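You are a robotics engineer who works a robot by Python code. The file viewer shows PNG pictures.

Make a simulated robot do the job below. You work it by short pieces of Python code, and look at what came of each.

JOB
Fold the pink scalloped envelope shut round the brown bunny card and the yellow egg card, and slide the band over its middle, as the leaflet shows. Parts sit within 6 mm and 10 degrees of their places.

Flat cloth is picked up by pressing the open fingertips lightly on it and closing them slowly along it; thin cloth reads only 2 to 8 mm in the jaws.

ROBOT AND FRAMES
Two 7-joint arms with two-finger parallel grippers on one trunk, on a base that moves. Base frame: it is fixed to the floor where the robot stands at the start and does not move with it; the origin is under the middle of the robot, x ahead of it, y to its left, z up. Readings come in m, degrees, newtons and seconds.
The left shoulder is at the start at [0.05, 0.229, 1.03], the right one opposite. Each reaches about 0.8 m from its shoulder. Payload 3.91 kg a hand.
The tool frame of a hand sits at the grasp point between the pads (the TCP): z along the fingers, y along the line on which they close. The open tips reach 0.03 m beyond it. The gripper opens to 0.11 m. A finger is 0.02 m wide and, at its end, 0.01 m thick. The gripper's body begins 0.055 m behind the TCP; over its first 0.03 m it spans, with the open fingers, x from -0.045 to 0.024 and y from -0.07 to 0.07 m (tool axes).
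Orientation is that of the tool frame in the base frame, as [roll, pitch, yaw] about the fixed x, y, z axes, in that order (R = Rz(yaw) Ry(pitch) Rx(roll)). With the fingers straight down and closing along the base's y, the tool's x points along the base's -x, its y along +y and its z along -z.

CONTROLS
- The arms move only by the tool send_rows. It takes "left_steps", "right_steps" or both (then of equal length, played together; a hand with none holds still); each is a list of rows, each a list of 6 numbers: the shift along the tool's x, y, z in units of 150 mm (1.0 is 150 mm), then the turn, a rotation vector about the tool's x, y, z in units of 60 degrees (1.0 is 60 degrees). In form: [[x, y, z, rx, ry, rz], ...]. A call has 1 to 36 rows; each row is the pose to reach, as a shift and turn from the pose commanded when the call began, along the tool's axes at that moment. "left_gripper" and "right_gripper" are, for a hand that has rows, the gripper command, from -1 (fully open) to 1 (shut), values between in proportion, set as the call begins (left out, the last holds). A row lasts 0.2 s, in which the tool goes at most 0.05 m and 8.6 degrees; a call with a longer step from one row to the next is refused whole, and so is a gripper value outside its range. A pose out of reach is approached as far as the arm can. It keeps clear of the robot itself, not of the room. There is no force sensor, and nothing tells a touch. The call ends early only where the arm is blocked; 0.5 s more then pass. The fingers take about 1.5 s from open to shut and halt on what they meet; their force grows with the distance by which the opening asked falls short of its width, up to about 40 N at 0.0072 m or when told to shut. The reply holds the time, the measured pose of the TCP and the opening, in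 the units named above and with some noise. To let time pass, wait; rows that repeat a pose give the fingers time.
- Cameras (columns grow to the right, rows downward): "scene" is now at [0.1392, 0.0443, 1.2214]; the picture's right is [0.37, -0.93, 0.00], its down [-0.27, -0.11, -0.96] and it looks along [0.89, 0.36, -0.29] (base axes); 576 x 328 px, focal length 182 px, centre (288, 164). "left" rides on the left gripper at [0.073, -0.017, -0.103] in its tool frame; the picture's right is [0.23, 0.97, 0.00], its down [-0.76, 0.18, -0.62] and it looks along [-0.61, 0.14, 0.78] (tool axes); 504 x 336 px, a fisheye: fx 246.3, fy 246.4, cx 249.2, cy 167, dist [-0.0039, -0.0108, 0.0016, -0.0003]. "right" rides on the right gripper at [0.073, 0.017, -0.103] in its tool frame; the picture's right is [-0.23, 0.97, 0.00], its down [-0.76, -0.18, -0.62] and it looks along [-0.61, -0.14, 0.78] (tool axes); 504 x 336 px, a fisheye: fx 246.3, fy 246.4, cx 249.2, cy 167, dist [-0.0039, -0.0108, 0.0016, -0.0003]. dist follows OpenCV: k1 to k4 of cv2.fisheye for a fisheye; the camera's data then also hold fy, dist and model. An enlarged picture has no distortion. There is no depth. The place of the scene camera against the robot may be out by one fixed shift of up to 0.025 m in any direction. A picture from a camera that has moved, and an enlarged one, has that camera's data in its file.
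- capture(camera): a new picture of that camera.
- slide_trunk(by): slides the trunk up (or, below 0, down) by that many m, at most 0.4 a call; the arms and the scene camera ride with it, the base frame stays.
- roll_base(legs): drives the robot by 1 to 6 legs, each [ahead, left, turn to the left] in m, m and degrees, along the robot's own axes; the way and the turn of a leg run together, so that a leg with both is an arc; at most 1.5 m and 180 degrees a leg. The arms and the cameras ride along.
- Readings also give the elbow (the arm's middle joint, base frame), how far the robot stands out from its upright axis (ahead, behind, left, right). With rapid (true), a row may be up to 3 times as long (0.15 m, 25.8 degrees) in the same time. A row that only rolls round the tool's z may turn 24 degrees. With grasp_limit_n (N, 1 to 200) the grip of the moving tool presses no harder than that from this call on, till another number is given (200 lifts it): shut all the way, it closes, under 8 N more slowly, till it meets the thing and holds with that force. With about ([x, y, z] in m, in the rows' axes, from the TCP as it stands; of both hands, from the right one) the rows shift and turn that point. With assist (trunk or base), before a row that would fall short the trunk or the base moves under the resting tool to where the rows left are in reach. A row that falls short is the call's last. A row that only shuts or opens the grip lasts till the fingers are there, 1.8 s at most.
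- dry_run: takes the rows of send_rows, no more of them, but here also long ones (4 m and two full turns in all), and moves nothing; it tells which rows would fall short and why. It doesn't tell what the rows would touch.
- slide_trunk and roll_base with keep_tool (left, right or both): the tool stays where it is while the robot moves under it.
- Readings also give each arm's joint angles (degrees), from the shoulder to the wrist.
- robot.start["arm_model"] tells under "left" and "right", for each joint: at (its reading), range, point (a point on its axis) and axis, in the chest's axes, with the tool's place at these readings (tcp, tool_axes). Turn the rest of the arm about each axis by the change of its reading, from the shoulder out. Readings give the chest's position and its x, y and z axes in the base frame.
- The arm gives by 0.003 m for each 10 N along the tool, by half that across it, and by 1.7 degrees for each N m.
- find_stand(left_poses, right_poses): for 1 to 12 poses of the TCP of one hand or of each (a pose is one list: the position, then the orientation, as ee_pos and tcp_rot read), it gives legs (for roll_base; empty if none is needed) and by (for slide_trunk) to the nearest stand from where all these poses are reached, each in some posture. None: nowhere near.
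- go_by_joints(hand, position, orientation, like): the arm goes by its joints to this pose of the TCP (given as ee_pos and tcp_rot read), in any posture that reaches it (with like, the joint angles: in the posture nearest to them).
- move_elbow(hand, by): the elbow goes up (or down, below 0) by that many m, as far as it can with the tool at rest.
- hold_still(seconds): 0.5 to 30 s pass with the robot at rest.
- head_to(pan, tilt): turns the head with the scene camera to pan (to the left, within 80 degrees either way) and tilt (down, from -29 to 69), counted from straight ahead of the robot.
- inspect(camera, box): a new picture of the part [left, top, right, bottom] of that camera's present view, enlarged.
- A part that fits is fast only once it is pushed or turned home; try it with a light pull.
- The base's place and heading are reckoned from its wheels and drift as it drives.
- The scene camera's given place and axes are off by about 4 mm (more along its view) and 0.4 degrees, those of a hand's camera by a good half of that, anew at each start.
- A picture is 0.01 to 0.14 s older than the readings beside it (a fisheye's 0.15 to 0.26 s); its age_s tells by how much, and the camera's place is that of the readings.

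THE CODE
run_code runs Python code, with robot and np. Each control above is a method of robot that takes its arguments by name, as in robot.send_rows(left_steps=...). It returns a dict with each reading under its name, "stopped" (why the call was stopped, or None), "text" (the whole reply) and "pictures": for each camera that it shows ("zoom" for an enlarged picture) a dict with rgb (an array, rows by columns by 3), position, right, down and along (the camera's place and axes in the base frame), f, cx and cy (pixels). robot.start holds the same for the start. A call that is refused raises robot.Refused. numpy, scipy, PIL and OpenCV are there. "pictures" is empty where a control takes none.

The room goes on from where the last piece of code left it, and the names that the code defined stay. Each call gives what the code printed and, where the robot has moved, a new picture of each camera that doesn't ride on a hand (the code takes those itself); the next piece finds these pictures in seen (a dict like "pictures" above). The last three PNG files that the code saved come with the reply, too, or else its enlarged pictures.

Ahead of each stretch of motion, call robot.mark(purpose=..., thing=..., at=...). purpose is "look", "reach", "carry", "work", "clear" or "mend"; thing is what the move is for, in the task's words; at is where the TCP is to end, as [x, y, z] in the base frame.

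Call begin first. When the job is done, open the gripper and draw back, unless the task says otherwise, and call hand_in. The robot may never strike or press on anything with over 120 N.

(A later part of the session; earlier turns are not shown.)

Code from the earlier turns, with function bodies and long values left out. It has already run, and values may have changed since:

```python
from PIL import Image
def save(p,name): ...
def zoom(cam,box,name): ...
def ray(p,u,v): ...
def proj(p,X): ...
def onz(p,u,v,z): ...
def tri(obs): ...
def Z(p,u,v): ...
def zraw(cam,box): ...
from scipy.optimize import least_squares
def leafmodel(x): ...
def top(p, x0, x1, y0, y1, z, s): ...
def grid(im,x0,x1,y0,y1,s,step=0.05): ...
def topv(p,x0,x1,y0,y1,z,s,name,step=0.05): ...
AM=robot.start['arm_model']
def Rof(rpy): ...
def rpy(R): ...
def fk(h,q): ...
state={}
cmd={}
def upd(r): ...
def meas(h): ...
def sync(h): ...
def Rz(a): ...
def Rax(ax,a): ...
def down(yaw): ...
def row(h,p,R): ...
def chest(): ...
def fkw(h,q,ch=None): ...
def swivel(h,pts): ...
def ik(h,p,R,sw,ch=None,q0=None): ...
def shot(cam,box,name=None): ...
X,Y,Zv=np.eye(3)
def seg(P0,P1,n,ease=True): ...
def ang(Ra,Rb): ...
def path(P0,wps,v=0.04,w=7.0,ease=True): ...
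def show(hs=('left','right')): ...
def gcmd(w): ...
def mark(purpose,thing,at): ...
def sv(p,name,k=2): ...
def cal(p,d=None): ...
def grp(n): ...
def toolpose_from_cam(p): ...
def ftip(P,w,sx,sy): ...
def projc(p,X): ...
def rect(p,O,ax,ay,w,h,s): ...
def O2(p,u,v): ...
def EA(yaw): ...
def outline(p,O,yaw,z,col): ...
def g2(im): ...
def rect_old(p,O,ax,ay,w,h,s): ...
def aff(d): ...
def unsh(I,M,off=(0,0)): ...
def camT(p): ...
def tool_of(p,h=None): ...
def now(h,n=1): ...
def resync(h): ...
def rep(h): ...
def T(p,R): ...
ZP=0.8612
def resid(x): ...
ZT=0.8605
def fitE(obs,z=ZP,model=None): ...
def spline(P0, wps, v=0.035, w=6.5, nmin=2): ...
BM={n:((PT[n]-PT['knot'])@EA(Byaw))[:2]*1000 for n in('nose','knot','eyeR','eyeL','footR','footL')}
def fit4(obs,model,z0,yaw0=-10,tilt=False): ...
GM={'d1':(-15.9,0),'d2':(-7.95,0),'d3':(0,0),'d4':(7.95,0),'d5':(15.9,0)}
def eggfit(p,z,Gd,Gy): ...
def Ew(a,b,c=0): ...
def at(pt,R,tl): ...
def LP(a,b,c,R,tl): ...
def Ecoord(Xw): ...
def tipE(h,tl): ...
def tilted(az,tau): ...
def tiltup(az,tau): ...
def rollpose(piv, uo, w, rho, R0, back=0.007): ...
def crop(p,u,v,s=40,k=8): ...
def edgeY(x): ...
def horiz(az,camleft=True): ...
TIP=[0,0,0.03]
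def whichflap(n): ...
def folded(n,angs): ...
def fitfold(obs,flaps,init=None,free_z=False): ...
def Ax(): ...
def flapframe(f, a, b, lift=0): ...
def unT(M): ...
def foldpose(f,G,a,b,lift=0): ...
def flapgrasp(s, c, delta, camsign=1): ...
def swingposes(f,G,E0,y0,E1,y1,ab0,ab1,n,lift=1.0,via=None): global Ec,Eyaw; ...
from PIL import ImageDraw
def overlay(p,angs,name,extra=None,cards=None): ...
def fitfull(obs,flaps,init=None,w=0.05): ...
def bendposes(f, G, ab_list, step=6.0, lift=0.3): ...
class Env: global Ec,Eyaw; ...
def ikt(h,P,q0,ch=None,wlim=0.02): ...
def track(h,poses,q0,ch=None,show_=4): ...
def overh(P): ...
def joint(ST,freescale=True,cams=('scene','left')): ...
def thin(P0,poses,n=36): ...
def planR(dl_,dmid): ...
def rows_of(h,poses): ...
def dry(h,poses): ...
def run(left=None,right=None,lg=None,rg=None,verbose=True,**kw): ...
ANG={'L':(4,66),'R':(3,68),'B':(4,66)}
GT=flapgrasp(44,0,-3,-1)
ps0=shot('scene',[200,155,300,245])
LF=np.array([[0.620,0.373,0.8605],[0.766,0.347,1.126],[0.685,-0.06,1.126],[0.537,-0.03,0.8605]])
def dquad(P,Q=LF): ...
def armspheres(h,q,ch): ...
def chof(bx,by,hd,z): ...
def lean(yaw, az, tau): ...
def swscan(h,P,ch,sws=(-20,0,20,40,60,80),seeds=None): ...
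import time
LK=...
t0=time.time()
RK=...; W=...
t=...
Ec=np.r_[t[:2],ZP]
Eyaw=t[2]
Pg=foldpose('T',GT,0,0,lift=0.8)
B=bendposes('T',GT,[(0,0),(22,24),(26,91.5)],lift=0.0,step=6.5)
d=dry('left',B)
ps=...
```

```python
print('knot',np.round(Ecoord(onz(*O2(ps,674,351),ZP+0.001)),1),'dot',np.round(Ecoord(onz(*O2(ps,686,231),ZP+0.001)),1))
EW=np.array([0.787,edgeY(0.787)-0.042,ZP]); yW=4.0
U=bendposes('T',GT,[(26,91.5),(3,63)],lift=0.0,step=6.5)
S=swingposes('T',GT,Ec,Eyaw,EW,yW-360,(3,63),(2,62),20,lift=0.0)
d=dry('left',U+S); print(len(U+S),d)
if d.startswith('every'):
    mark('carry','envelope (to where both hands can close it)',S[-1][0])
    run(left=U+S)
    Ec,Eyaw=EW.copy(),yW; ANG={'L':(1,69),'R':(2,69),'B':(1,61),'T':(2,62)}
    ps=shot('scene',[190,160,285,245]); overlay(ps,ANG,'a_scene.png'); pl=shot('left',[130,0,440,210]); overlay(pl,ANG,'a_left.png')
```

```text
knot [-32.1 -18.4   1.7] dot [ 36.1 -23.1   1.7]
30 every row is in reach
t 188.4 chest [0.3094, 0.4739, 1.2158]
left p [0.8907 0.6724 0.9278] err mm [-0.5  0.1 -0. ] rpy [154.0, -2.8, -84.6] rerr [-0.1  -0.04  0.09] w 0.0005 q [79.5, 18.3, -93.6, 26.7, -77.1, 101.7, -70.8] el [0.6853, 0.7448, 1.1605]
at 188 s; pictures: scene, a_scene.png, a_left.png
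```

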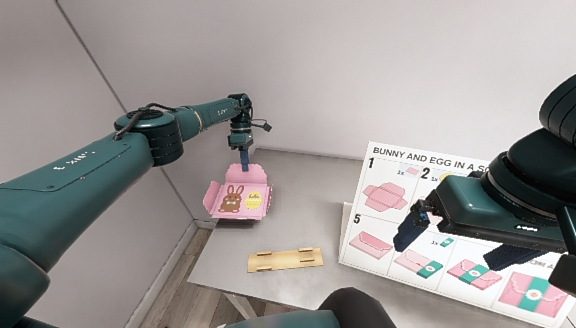

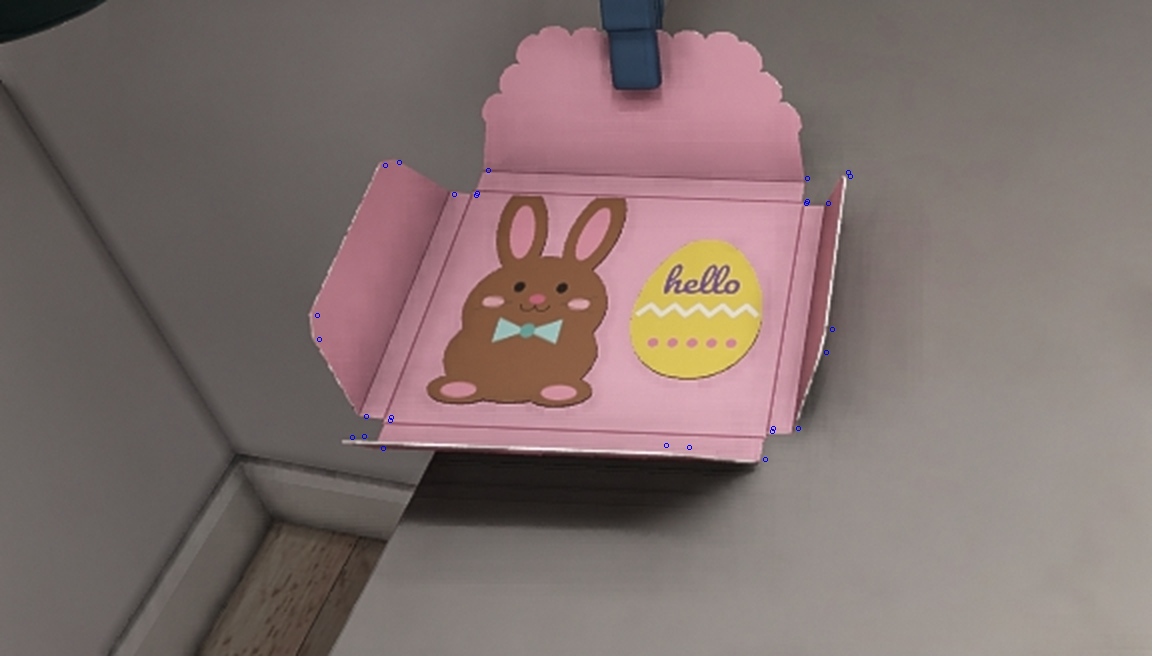

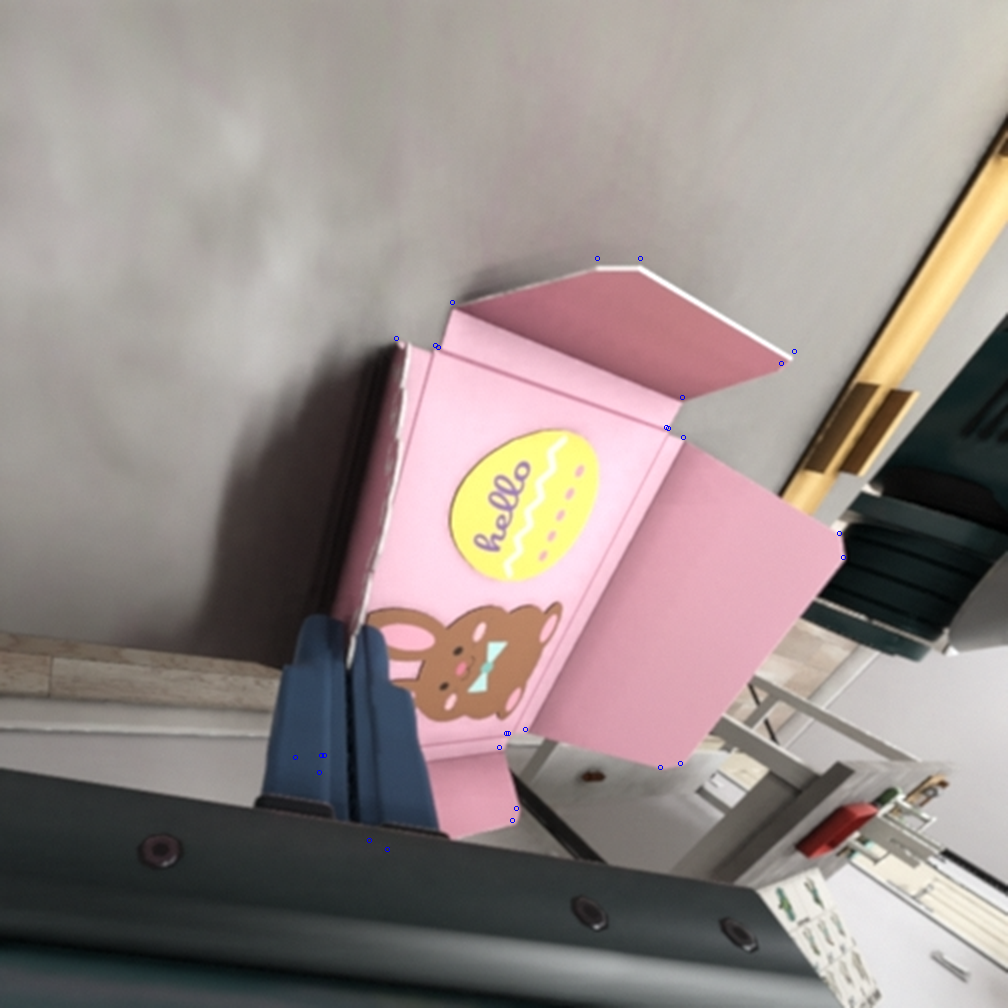

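```python
oS=(ps,{'gTL':(484,172),'gTR':(804,181),'iLt':(472,193),'gLt':(449,192),'iRt':(803,205),'gRt':(825,205),'iLb':(385,417),'gLb':(361,415),'iRb':(768,432),'gRb':(793,432),'lf1':(310,316),'lf2':(379,162),'lf3':(393,159),'gBR':(759,463)})
oL=(pl,{'gRt':(453,308),'iRt':(439,353),'gRb':(683,401),'iRb':(668,431),'gBR':(685,440),'rf3':(596,267),'rf2':(641,267),'rf1':(794,359),'gBL':(528,731),'gLb':(502,750),'bf2':(682,765),'bf3':(661,769),'bf1':(844,558),'bf0':(840,534)})
t,Wf,res=fitfull([oS],['L','R','B','T'],ANG,w=3); Es=t.copy()
t2,Wf,res=fitfull([oL],['L','R','B'],ANG,w=1)
Ec=np.r_[Es[:2],ZP]; Eyaw=Es[2]
print(BM,GM)
def fitcard(p,d,model):
    A=np.array([model[k] for k in d],float)[:,:2]; Bq=np.array([Ecoord(onz(*O2(p,*uv),ZP+0.001))[:2] for uv in d.values()])
    s=least_squares(lambda t:(A@Rz(t[2])[:2,:2].T+t[:2]-Bq).ravel(),[0,0,0]); return s.x,np.abs(s.fun).max(),dict(zip(d,np.round(Bq,1).tolist()))
print(fitcard(ps,{'knot':(527,329),'nose':(536,299),'eyeL':(519,286),'eyeR':(562,288),'footL':(458,389),'footR':(558,392)},BM))
print(fitcard(ps,{'d1':(653,342),'d2':(672,343),'d3':(692,343),'d4':(711,343),'d5':(731,343)},GM))
print('edge at E x',[round(float(Ecoord([x,edgeY(x),ZT])[0]),1) for x in (0.73,0.787,0.845)])
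```

```text
[    0.7864     0.6655     3.8023     0.1422     0.4828     0.4314     5.9246    63.3381     1.1197 -3043.847     -2.066     61.        -4.1177
    62.    ] rms 0.65
[   0.786     0.6643    4.1365    0.5466   -0.232     0.1817    2.3738 3176.3221    2.4681   69.4227   -1.3066   63.5698] rms 0.74
{'nose': array([ 0.0152, 16.0223]), 'knot': array([0., 0.]), 'eyeR': array([ 8.8383, 22.0452]), 'eyeL': array([-8.9829, 21.9841]), 'footR': array([ 20.0157, -28.9369]), 'footL': array([-19.9201, -28.9502])} {'d1': (-15.9, 0), 'd2': (-7.95, 0), 'd3': (0, 0), 'd4': (7.95, 0), 'd5': (15.9, 0)}
(array([-30.5905, -15.0321,   0.1673]), np.float64(0.4793640684000149), {'knot': [-30.6, -14.6], 'nose': [-30.9, 0.7], 'eyeL': [-39.9, 7.2], 'eyeR': [-21.4, 6.8], 'footL': [-50.4, -44.2], 'footR': [-10.3, -44.1]})
(array([ 38.6573, -18.9101,   1.3487]), np.float64(0.2010815129445227), {'d1': [22.7, -19.1], 'd2': [30.6, -19.3], 'd3': [38.8, -19.0], 'd4': [46.5, -18.7], 'd5': [54.7, -18.4]})
edge at E x [-47.9, -39.9, -31.7]
at 188 s; pictures: none, as the robot has not moved
```

```python
import cv2
def topview(p,box=(-100,100,-80,80),k=5,z=ZP+0.001,name=None,polys=(),grid=10):
    xs=np.arange(box[0],box[1],1/k); ys=np.arange(box[3],box[2],-1/k); Xg,Yg=np.meshgrid(xs,ys)
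    Wd=np.c_[Xg.ravel(),Yg.ravel(),0*Xg.ravel()]/1000@EA(Eyaw).T+np.r_[Ec[:2],z]
    uv=projc(p,Wd)-0.5
    im=cv2.remap(np.ascontiguousarray(p['rgb']),uv[:,0].reshape(Xg.shape).astype(np.float32),uv[:,1].reshape(Xg.shape).astype(np.float32),cv2.INTER_CUBIC)
    im=Image.fromarray(im); d=ImageDraw.Draw(im); f=lambda x,y:((x-box[0])*k,(box[3]-y)*k)
    for x in range(int(np.ceil(box[0]/grid))*grid,int(box[1]),grid):
        for y in range(int(np.ceil(box[2]/grid))*grid,int(box[3]),grid):
            u,v=f(x,y); d.ellipse([u-1,v-1,u+1,v+1],fill=(0,0,255) if x and y else (255,0,0))
    for P in polys: d.line([f(*q[:2]) for q in list(P)+[P[0]]],fill=(0,160,0))
    if name: im.save(name)
    return im
def rect(x0,x1,y0,y1): return [(x0,y0),(x1,y0),(x1,y1),(x0,y1)]
ps=shot('scene',[205,180,265,222])
topview(ps,name='a_top.png',polys=[rect(-75,75,-59,59),rect(-30.6-33-10,-30.6-33,-36,-16),rect(-30.6+33,-30.6+43,-36,-16)]);
```

```text
at 188 s; pictures: a_top.png
```

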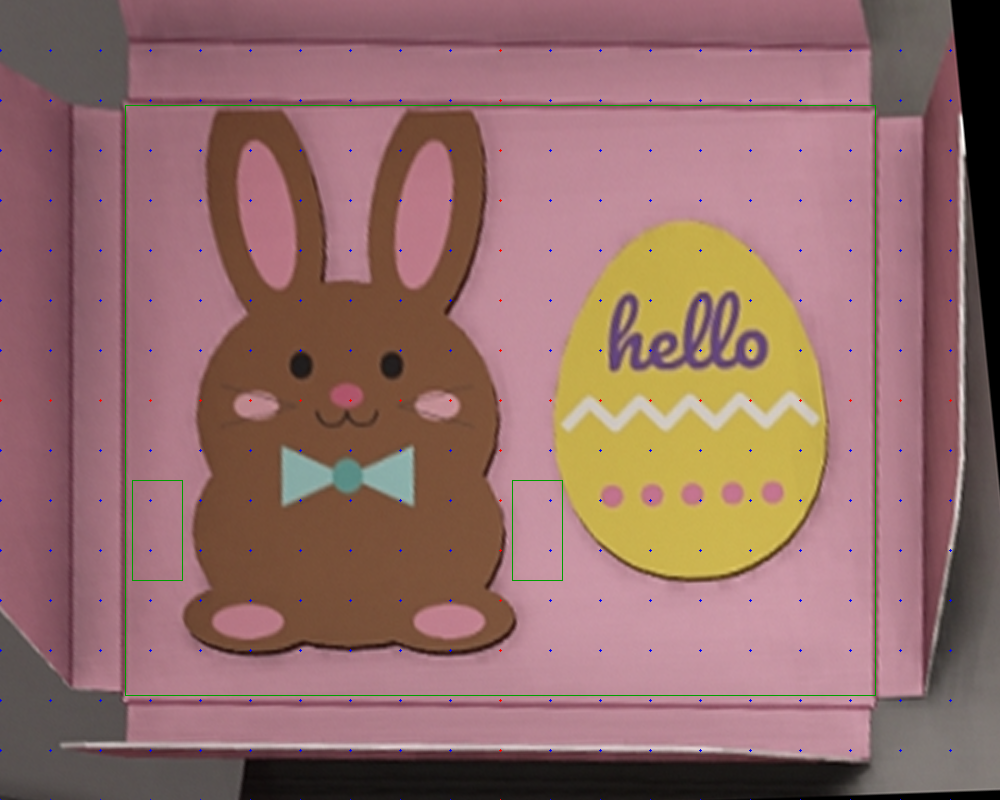

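```python
Prel=cmd['left']; Rb=Rax(EA(Eyaw)[:,1],-0.6)@Rof([180,0,Eyaw])
print('finger z (left,right)',[round(float((Rb@np.array([0,y,0]))[2]*1000),2) for y in (-0.036,0.036)],np.round(Rb[:,1],2))
gb=np.array([-30.7,44.0])
up=at(Prel[0]+Prel[1]@TIP-Prel[1][:,2]*0.034,Rof([162,-2,-84]),TIP)
m1=at(Ew(-8,98,84),Rof([176,0,-62]),TIP); m2=at(Ew(-28,50,55),Rof([180,0,-8]),TIP)
Pre=at(Ew(*gb,14),Rb,TIP)
way=spline(Prel,[up,m1,m2,Pre],v=0.03,w=7.5); print(len(way))
for P in way[::2]: print(np.round(Ecoord(P[0]+P[1]@TIP)),np.round(rpy(P[1])),[np.round(Ecoord(P[0]+P[1]@np.array([0,y,0.03]))).tolist() for y in(-0.046,0.046)])
print(dry('left',way))
```

```text
finger z (left,right) [-0.38, 0.38] [ 0.07 -1.    0.01]
16
[  1. 101.  58.] [158.  -2. -84.] [[0.0, 143.0, 41.0], [2.0, 58.0, 76.0]]
[ -2. 107.  76.] [165.  -1. -79.] [[-7.0, 151.0, 65.0], [4.0, 63.0, 88.0]]
[ -5. 102.  83.] [172.  -0. -68.] [[-20.0, 145.0, 77.0], [9.0, 58.0, 89.0]]
[-11.  92.  83.] [177.   0. -54.] [[-35.0, 131.0, 81.0], [14.0, 53.0, 86.0]]
[-16.  77.  79.] [178.   0. -39.] [[-50.0, 108.0, 77.0], [17.0, 46.0, 81.0]]
[-22.  63.  70.] [179.   0. -24.] [[-63.0, 84.0, 69.0], [18.0, 41.0, 71.0]]
[-27.  52.  58.] [180.   0. -11.] [[-72.0, 63.0, 58.0], [17.0, 40.0, 58.0]]
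[-30.  46.  31.] [180.  -0.  -0.] [[-76.0, 49.0, 30.0], [16.0, 43.0, 31.0]]
every row is in reach
at 188 s; pictures: scene
```

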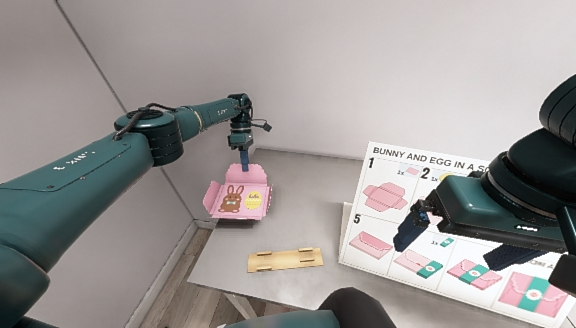

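```python
mark('clear','scalloped top flap of the envelope',up[0])
run(left=[Prel],lg=0.02,verbose=False)
mark('mend','brown bunny card (it crept 5 mm)',at(Ew(*gb,0),Rb,TIP)[0])
run(left=way+[way[-1]],lg=0.068)
pl=shot('left',[130,40,400,260],'a_left.png'); ps=shot('scene',[205,175,270,222],'a_scene.png')
P=rep('left'); w=state['left_grip_width']/2
topview(pl,name='a_top.png',polys=[rect(-75,75,-59,59)]+[[Ecoord(P[0]+P[1]@np.array([x,s*y,0.03])) for x,y in [(-.01,w),(.01,w),(.01,w+.01),(-.01,w+.01)]] for s in(1,-1)]);
```

```text
t 192.9 chest [0.3082, 0.4726, 1.2108]
left p [0.8288 0.6971 0.9042] err mm [ 0.5 -2.3 -0.3] rpy [179.5, 0.0, 3.7] rerr [ 0.1   0.01 -0.1 ] w 0.068 q [84.2, 49.6, -103.0, 89.6, -93.5, 72.1, 50.7] el [0.6185, 0.8935, 1.1856]
left cam-pose [0.8289 0.6981 0.9044] err mm [ 0.6 -1.2 -0.1] rerr [ 0.11 -0.2  -0.08]
at 193 s; pictures: scene, a_left.png, a_scene.png, a_top.png
```

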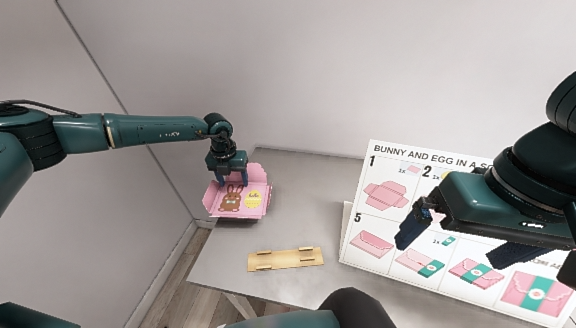

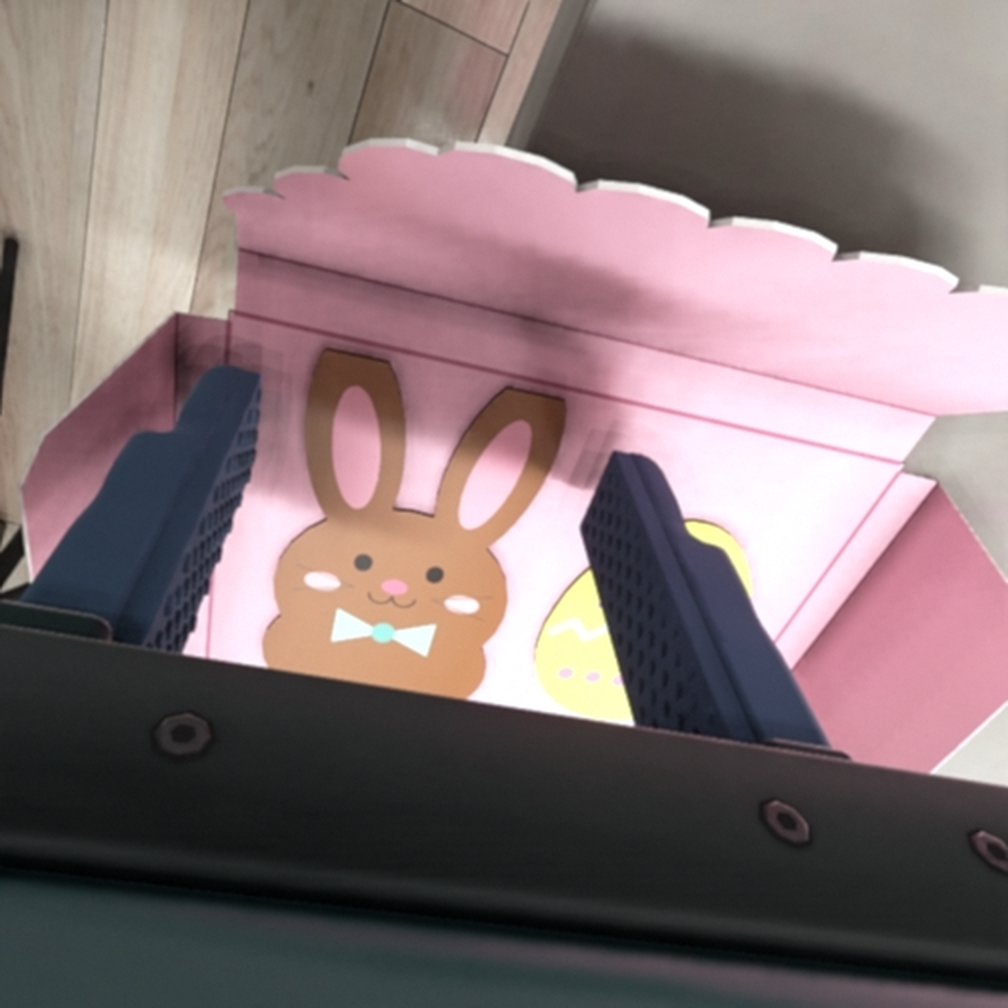

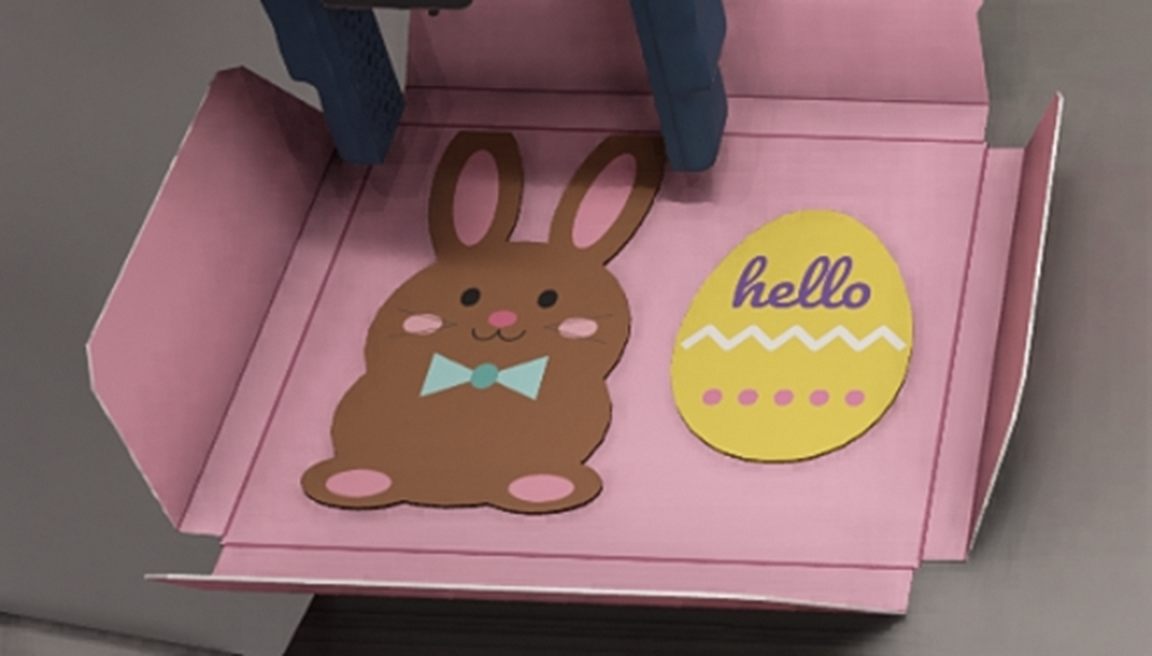

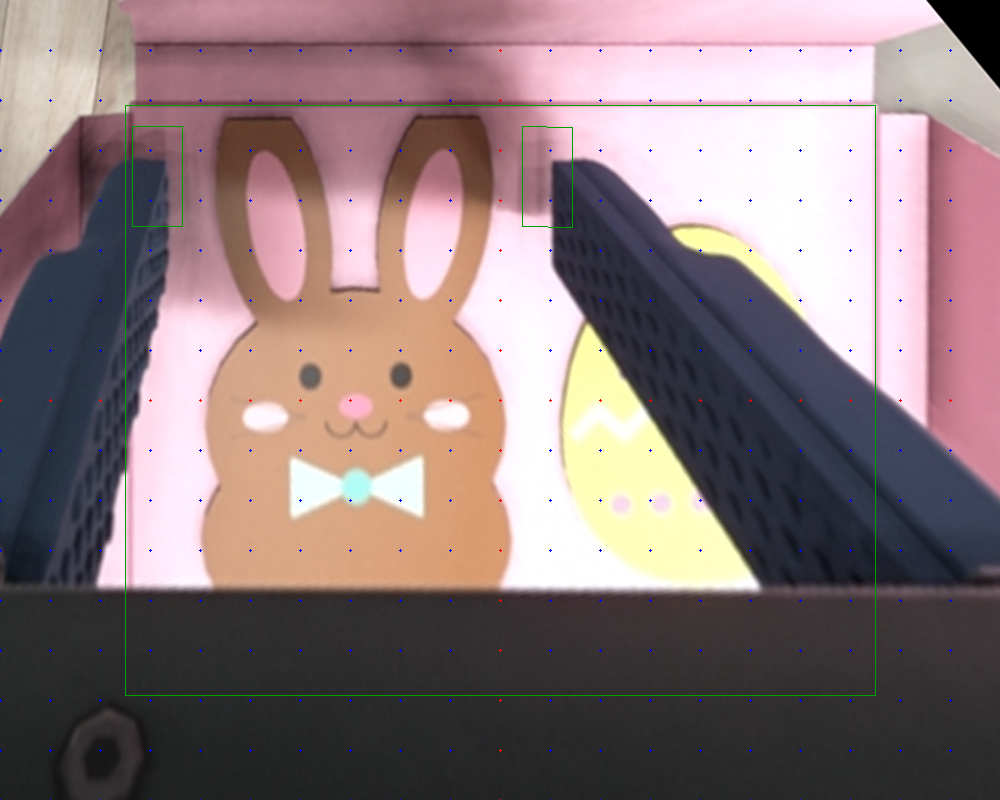

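```python
oS=(ps,{'iLb':(223,537),'iRb':(918,560),'iRt':(986,148),'gTR':(988,103),'gTL':(406,88),'gRb':(968,559),'gLb':(179,530),'gRt':(1023,149)})
oL=(pl,{'gTL':(240,248),'gTR':(935,415),'iLt':(230,322),'gLt':(176,313),'iRt':(899,473),'gRt':(935,479)})
cS={'knot':(484,376),'nose':(503,319),'eyeL':(470,297),'eyeR':(548,298),'footL':(358,483),'footR':(541,488)}; eS={'d1':(712,397),'d2':(748,397),'d3':(783,397),'d4':(819,397),'d5':(854,398)}
cL={'knot':(383,632),'nose':(394,587),'eyeL':(363,562),'eyeR':(434,574)}; eL={'d1':(566,673),'d2':(592,677)}
for o,c,e in [(oS,cS,eS),(oL,cL,eL)]:
    E_,y_=fitE([o],z=ZP)
    with Env(E_,y_):
        for zz in (0.0007,0.001,0.0015):
            print(zz,'knot',np.round(Ecoord(onz(*O2(o[0],*c['knot']),ZP+zz)),1),'eyeL',np.round(Ecoord(onz(*O2(o[0],*c['eyeL']),ZP+zz)),1),'d2',np.round(Ecoord(onz(*O2(o[0],*e['d2']),ZP+zz)),1))
```

```text
centre [0.7862 0.6654] yaw 3.71 max res mm 0.77
0.0007 knot [-30.1 -15.1   1.4] eyeL [-39.4   6.9   1.4] d2 [ 30.8 -18.6   1.4]
0.001 knot [-30.  -15.3   1.7] eyeL [-39.3   6.7   1.7] d2 [ 30.9 -18.8   1.7]
0.0015 knot [-29.8 -15.7   2.2] eyeL [-39.1   6.3   2.2] d2 [ 31.1 -19.2   2.2]
centre [0.7855 0.6643] yaw 3.86 max res mm 0.50
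0.0007 knot [-29.8 -16.4   1.4] eyeL [-39.1   5.6   1.4] d2 [ 31.1 -20.1   1.4]
0.001 knot [-29.8 -16.1   1.7] eyeL [-39.1   5.9   1.7] d2 [ 30.9 -19.9   1.7]
0.0015 knot [-29.9 -15.6   2.2] eyeL [-39.1   6.2   2.2] d2 [ 30.7 -19.4   2.2]
at 193 s; pictures: none, as the robot has not moved
```

```python
Pd_=(np.r_[cmd['left'][0][:2],0.8900],Rb)
run(left=path(cmd['left'],[Pd_],v=0.006),verbose=False)
run(left=[Pd_],lg=0.048,grasp_limit_n=4)
if 0.050<state['left_grip_width']<0.058:
    Pu_=(Pd_[0]+[0,0,0.0026],Rb); Pm_=(Pu_[0]+EA(Eyaw)@[-0.0031,-0.0034,0],Rb)
    run(left=[Pu_]+path(Pu_,[Pm_],v=0.002)+[Pm_])
pl=shot('left',[130,40,400,260],'a_left.png'); ps=shot('scene',[205,175,270,222],'a_scene.png')
topview(ps,name='a_top.png',z=ZP+0.0015,polys=[rect(-75,75,-59,59)]);
```

```text
t 195.1 chest [0.3081, 0.4725, 1.2107]
left p [0.8285 0.699  0.8912] err mm [ 0.2 -0.4  1.2] rpy [179.7, 0.0, 3.7] rerr [ 0.3   0.02 -0.1 ] w 0.0546 q [82.8, 49.1, -103.4, 88.6, -94.3, 70.8, 50.6] el [0.6224, 0.8929, 1.1778]
t 196.2 chest [0.3082, 0.4727, 1.2107]
left p [0.8251 0.7014 0.8929] err mm [ 0.4 -0.8  0.3] rpy [179.6, -0.2, 3.9] rerr [ 0.21 -0.19  0.1 ] w 0.0547 q [83.0, 50.0, -103.3, 89.9, -94.5, 71.0, 50.9] el [0.6173, 0.8934, 1.182]
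at 196 s; pictures: scene, a_left.png, a_scene.png, a_top.png
```

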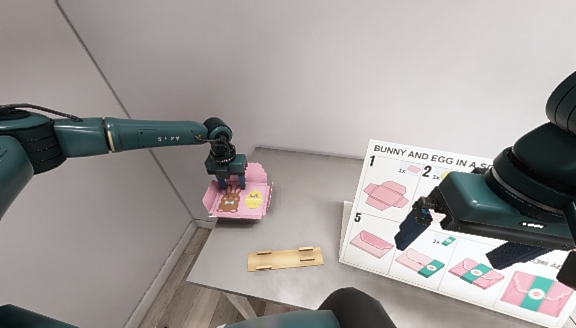

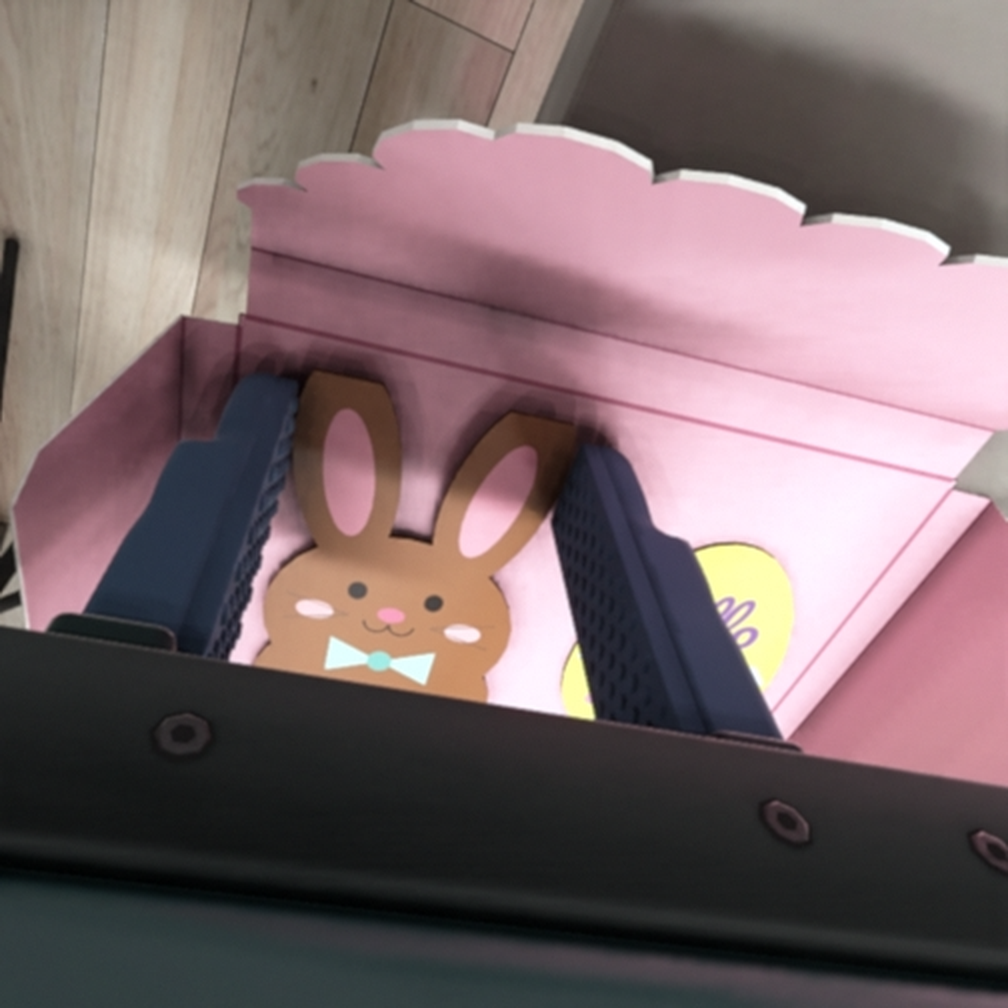

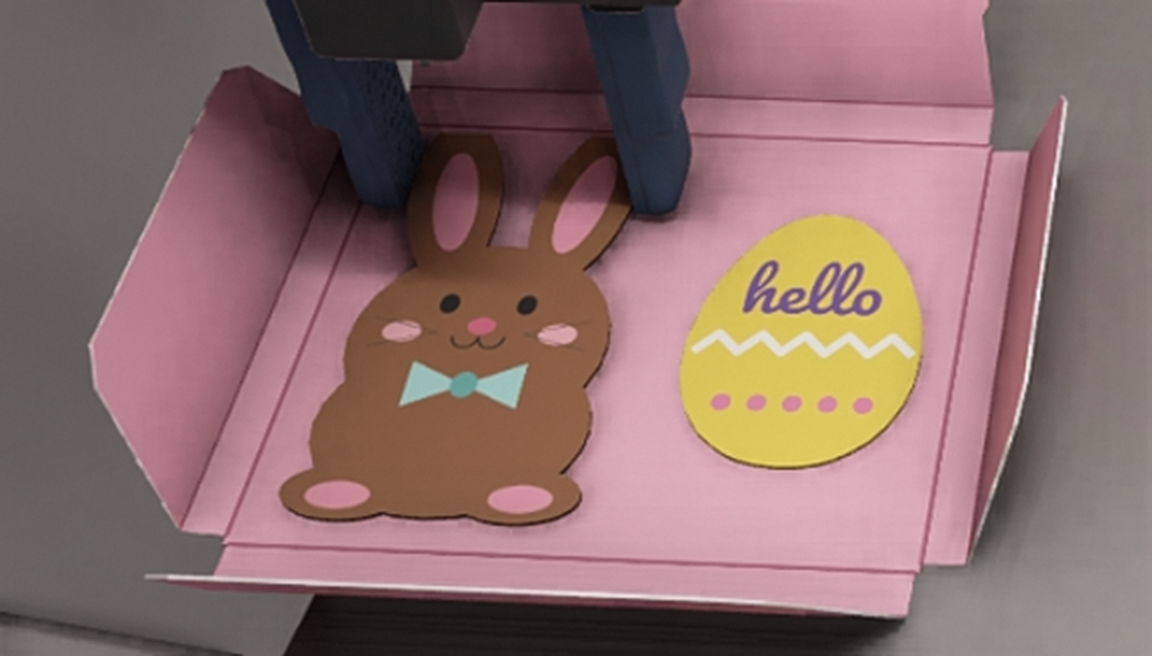

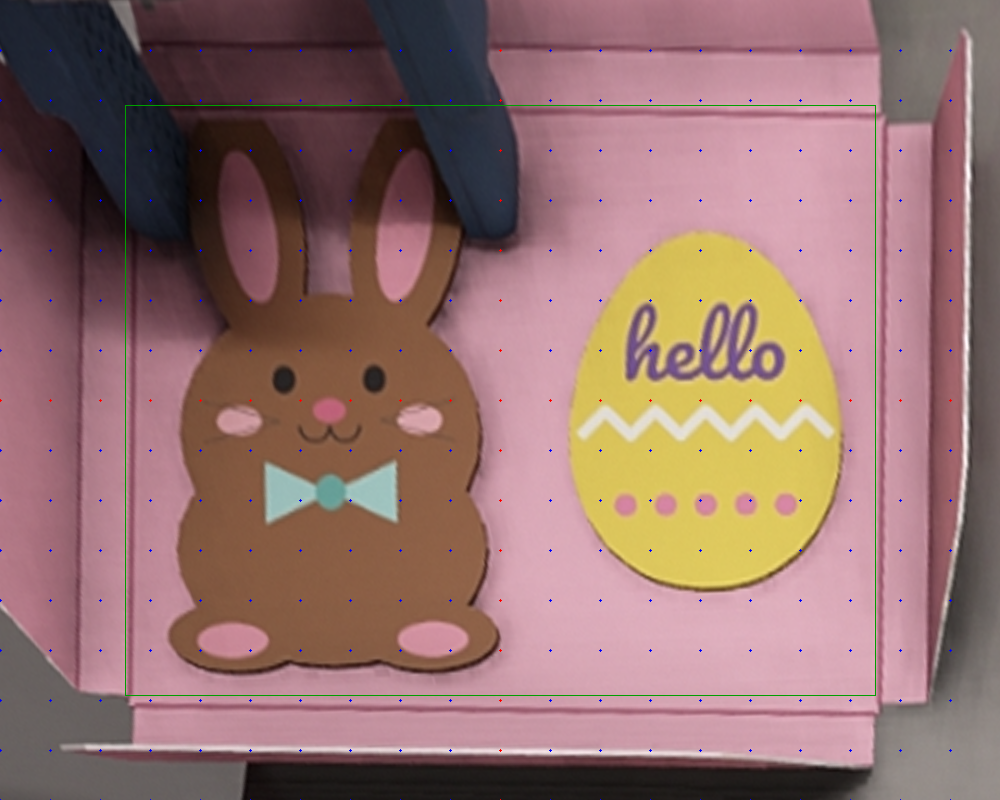

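```python
oS=(ps,{'iLb':(226,537),'iRb':(920,565),'iRt':(990,151),'gTR':(992,105),'gTL':(415,87),'gRb':(970,564),'gLb':(182,530),'gRt':(1027,152)})
oL=(pl,{'gTL':(252,246),'gTR':(993,430),'iLt':(240,324),'gLt':(184,316),'iRt':(951,490),'gRt':(993,497)})
cS={'knot':(463,384),'nose':(481,326),'eyeL':(450,303),'eyeR':(528,305),'footL':(337,495),'footR':(520,499)}; eS={'d1':(720,402),'d3':(791,404),'d5':(862,405)}
cL={'knot':(378,660),'nose':(390,615),'eyeL':(357,590),'eyeR':(433,602)}
for o,c in [(oS,cS),(oL,cL)]:
    E_,y_=fitE([o],z=ZP)
    with Env(E_,y_):
        for zz in (0.0015,0.0025):
            print(zz,{k:np.round(Ecoord(onz(*O2(o[0],*v),ZP+zz))[:2],1).tolist() for k,v in c.items()})
        if o is oS: print({k:np.round(Ecoord(onz(*O2(o[0],*v),ZP+0.0015))[:2],1).tolist() for k,v in eS.items()}); Enew=(E_,y_)
```

```text
centre [0.7857 0.6645] yaw 3.31 max res mm 1.02
0.0015 {'knot': [-34.8, -17.9], 'nose': [-35.2, -1.7], 'eyeL': [-44.2, 4.5], 'eyeR': [-26.0, 4.7], 'footL': [-53.9, -47.9], 'footR': [-14.0, -47.2]}
0.0025 {'knot': [-34.4, -18.6], 'nose': [-34.8, -2.4], 'eyeL': [-43.8, 3.8], 'eyeR': [-25.6, 4.0], 'footL': [-53.5, -48.6], 'footR': [-13.6, -47.8]}
{'d1': [24.2, -20.2], 'd3': [40.2, -20.0], 'd5': [56.2, -19.5]}
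centre [0.7849 0.6646] yaw 3.51 max res mm 0.54
0.0015 {'knot': [-34.2, -19.1], 'nose': [-34.3, -3.5], 'eyeL': [-43.4, 2.3], 'eyeR': [-25.2, 2.8]}
0.0025 {'knot': [-34.3, -18.1], 'nose': [-34.4, -2.7], 'eyeL': [-43.4, 3.1], 'eyeR': [-25.4, 3.7]}
at 196 s; pictures: none, as the robot has not moved
```

```python
Ec,Eyaw=np.array([0.7853,0.6645,ZP]),3.4
Pq=(cmd['left'][0]+EA(Eyaw)@[0.0012,-0.0004,-0.0008],Rb)
run(left=[Pq],verbose=False)
run(left=[Pq],lg=0.062,verbose=False)
Re=Rof([180,0,Eyaw]); ge=np.array([40.6,-6.0])
Pre=at(Ew(*ge,8),Re,TIP)
mark('mend','yellow egg card (it crept 3.5 mm)',at(Ew(*ge,0),Re,TIP)[0])
way=spline(Pq,[(Pq[0]+[0,0,0.008],Rb),at(Ew(5,18,16),Re,TIP),Pre],v=0.018)
run(left=way+[Pre])
pl=shot('left',[130,40,400,260],'a_left.png'); ps=shot('scene',[205,175,270,222],'a_scene.png')
P=rep('left'); w=state['left_grip_width']/2
topview(pl,name='a_top.png',z=ZP+0.0015,polys=[rect(-75,75,-59,59)]+[[Ecoord(P[0]+P[1]@np.array([x,s*y,0.03])) for x,y in [(-.01,w),(.01,w),(.01,w+.01),(-.01,w+.01)]] for s in(1,-1)]);
```

```text
t 199.2 chest [0.3083, 0.4728, 1.2107]
left p [0.7819 0.623  0.8978] err mm [ 0.2 -0.6 -0.7] rpy [-179.8, 0.0, 3.2] rerr [ 0.2   0.01 -0.2 ] w 0.0618 q [82.7, 43.8, -102.9, 99.8, -98.8, 73.4, 67.2] el [0.6384, 0.8705, 1.1782]
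left cam-pose [0.781  0.6237 0.8976] err mm [-0.8  0.1 -0.9] rerr [ 0.18 -0.16 -0.25]
at 199 s; pictures: scene, a_left.png, a_scene.png, a_top.png
```

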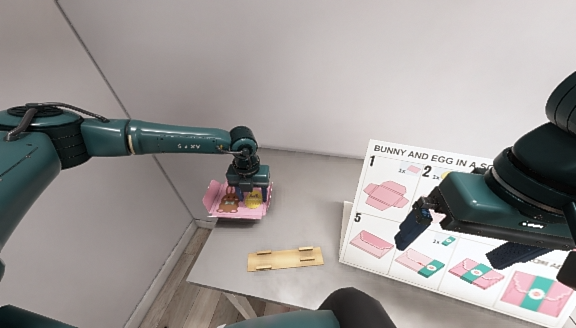

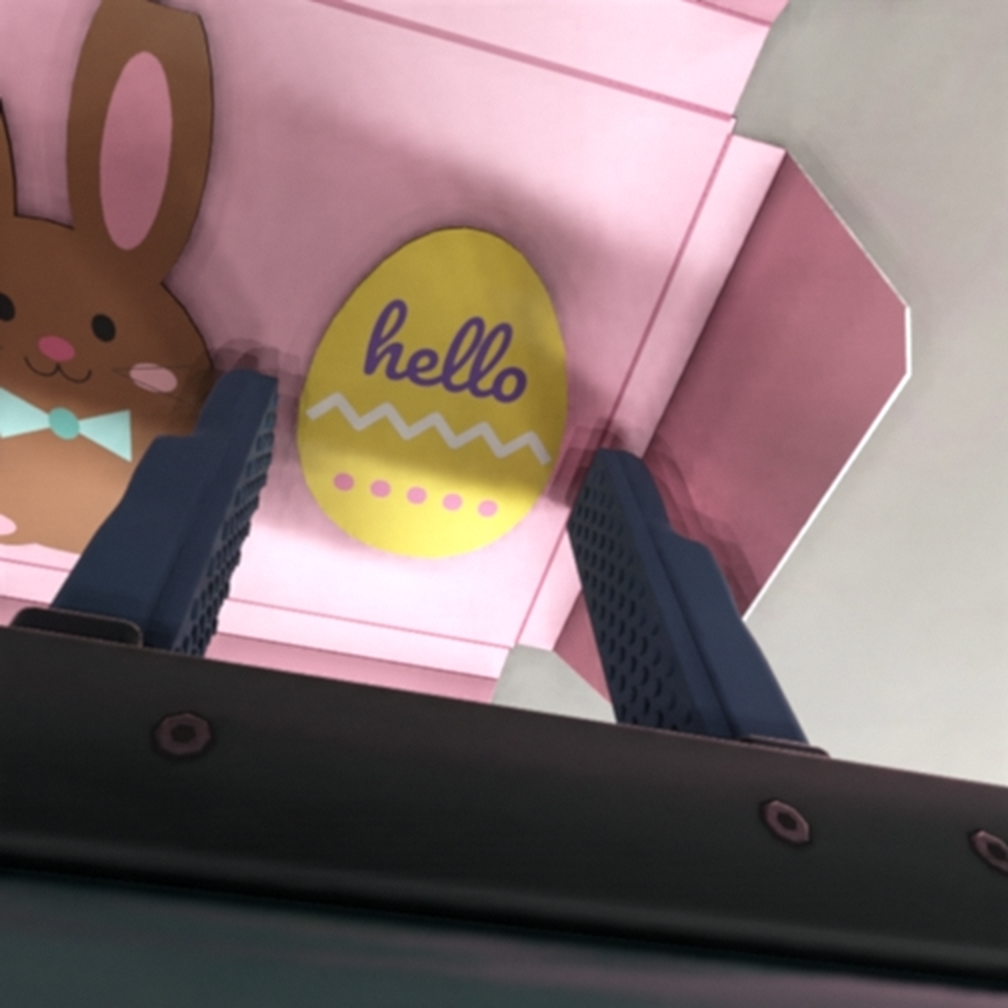

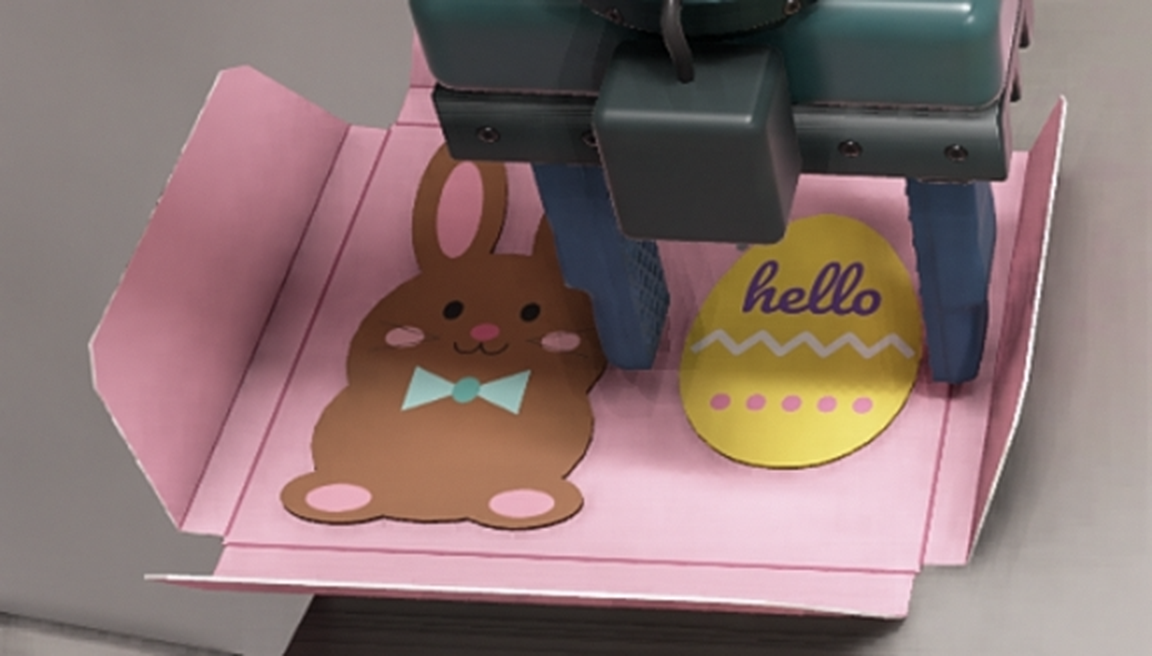

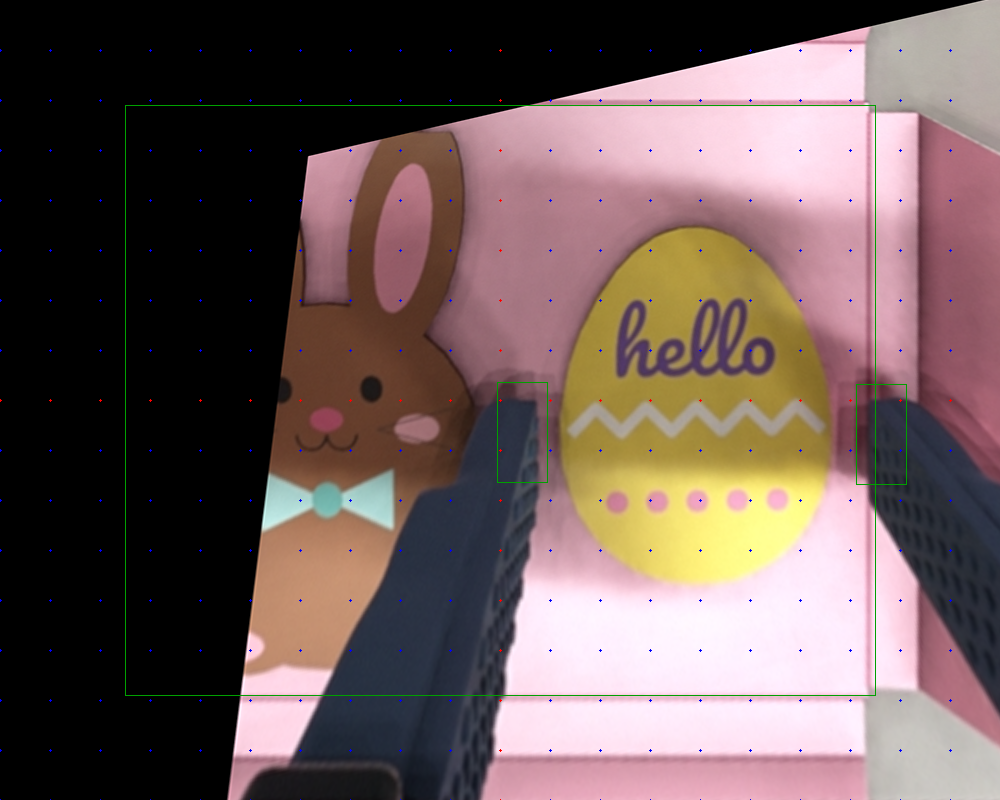

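```python
Pd_=(np.r_[(cmd['left'][0]+EA(Eyaw)@[-0.0012,0,0])[:2],0.8914],Re)
run(left=path(cmd['left'],[Pd_],v=0.005),verbose=False)
run(left=[Pd_],lg=0.048,grasp_limit_n=4)
if 0.050<state['left_grip_width']<0.058:
    Pu_=(Pd_[0]+[0,0,0.0016],Re); Pm_=(Pu_[0]+EA(Eyaw)@[-0.0035,0.0017,0],Re)
    run(left=[Pu_]+path(Pu_,[Pm_],v=0.002)+[Pm_])
pl=shot('left',[130,40,400,260],'a_left.png'); ps=shot('scene',[205,175,270,222],'a_scene.png')
topview(pl,name='a_top.png',z=ZP+0.0015,polys=[rect(-75,75,-59,59)]);
```

```text
t 200.8 chest [0.3083, 0.4726, 1.2107]
left p [0.7812 0.6235 0.8901] err mm [-0.4 -1.3 -1.3] rpy [180.0, -0.1, 3.3] rerr [ 0.01 -0.1  -0.1 ] w 0.0537 q [81.9, 43.8, -103.1, 99.4, -99.3, 72.6, 66.9] el [0.6359, 0.8684, 1.1746]
t 201.9 chest [0.3083, 0.4727, 1.2107]
left p [0.7834 0.6273 0.8918] err mm [ 0.3 -1.1 -1.2] rpy [180.0, -0.1, 3.3] rerr [ 0.01 -0.1  -0.1 ] w 0.0538 q [82.0, 44.3, -103.0, 99.2, -99.1, 72.7, 66.2] el [0.6356, 0.8735, 1.1747]
at 202 s; pictures: scene, a_left.png, a_scene.png, a_top.png
```

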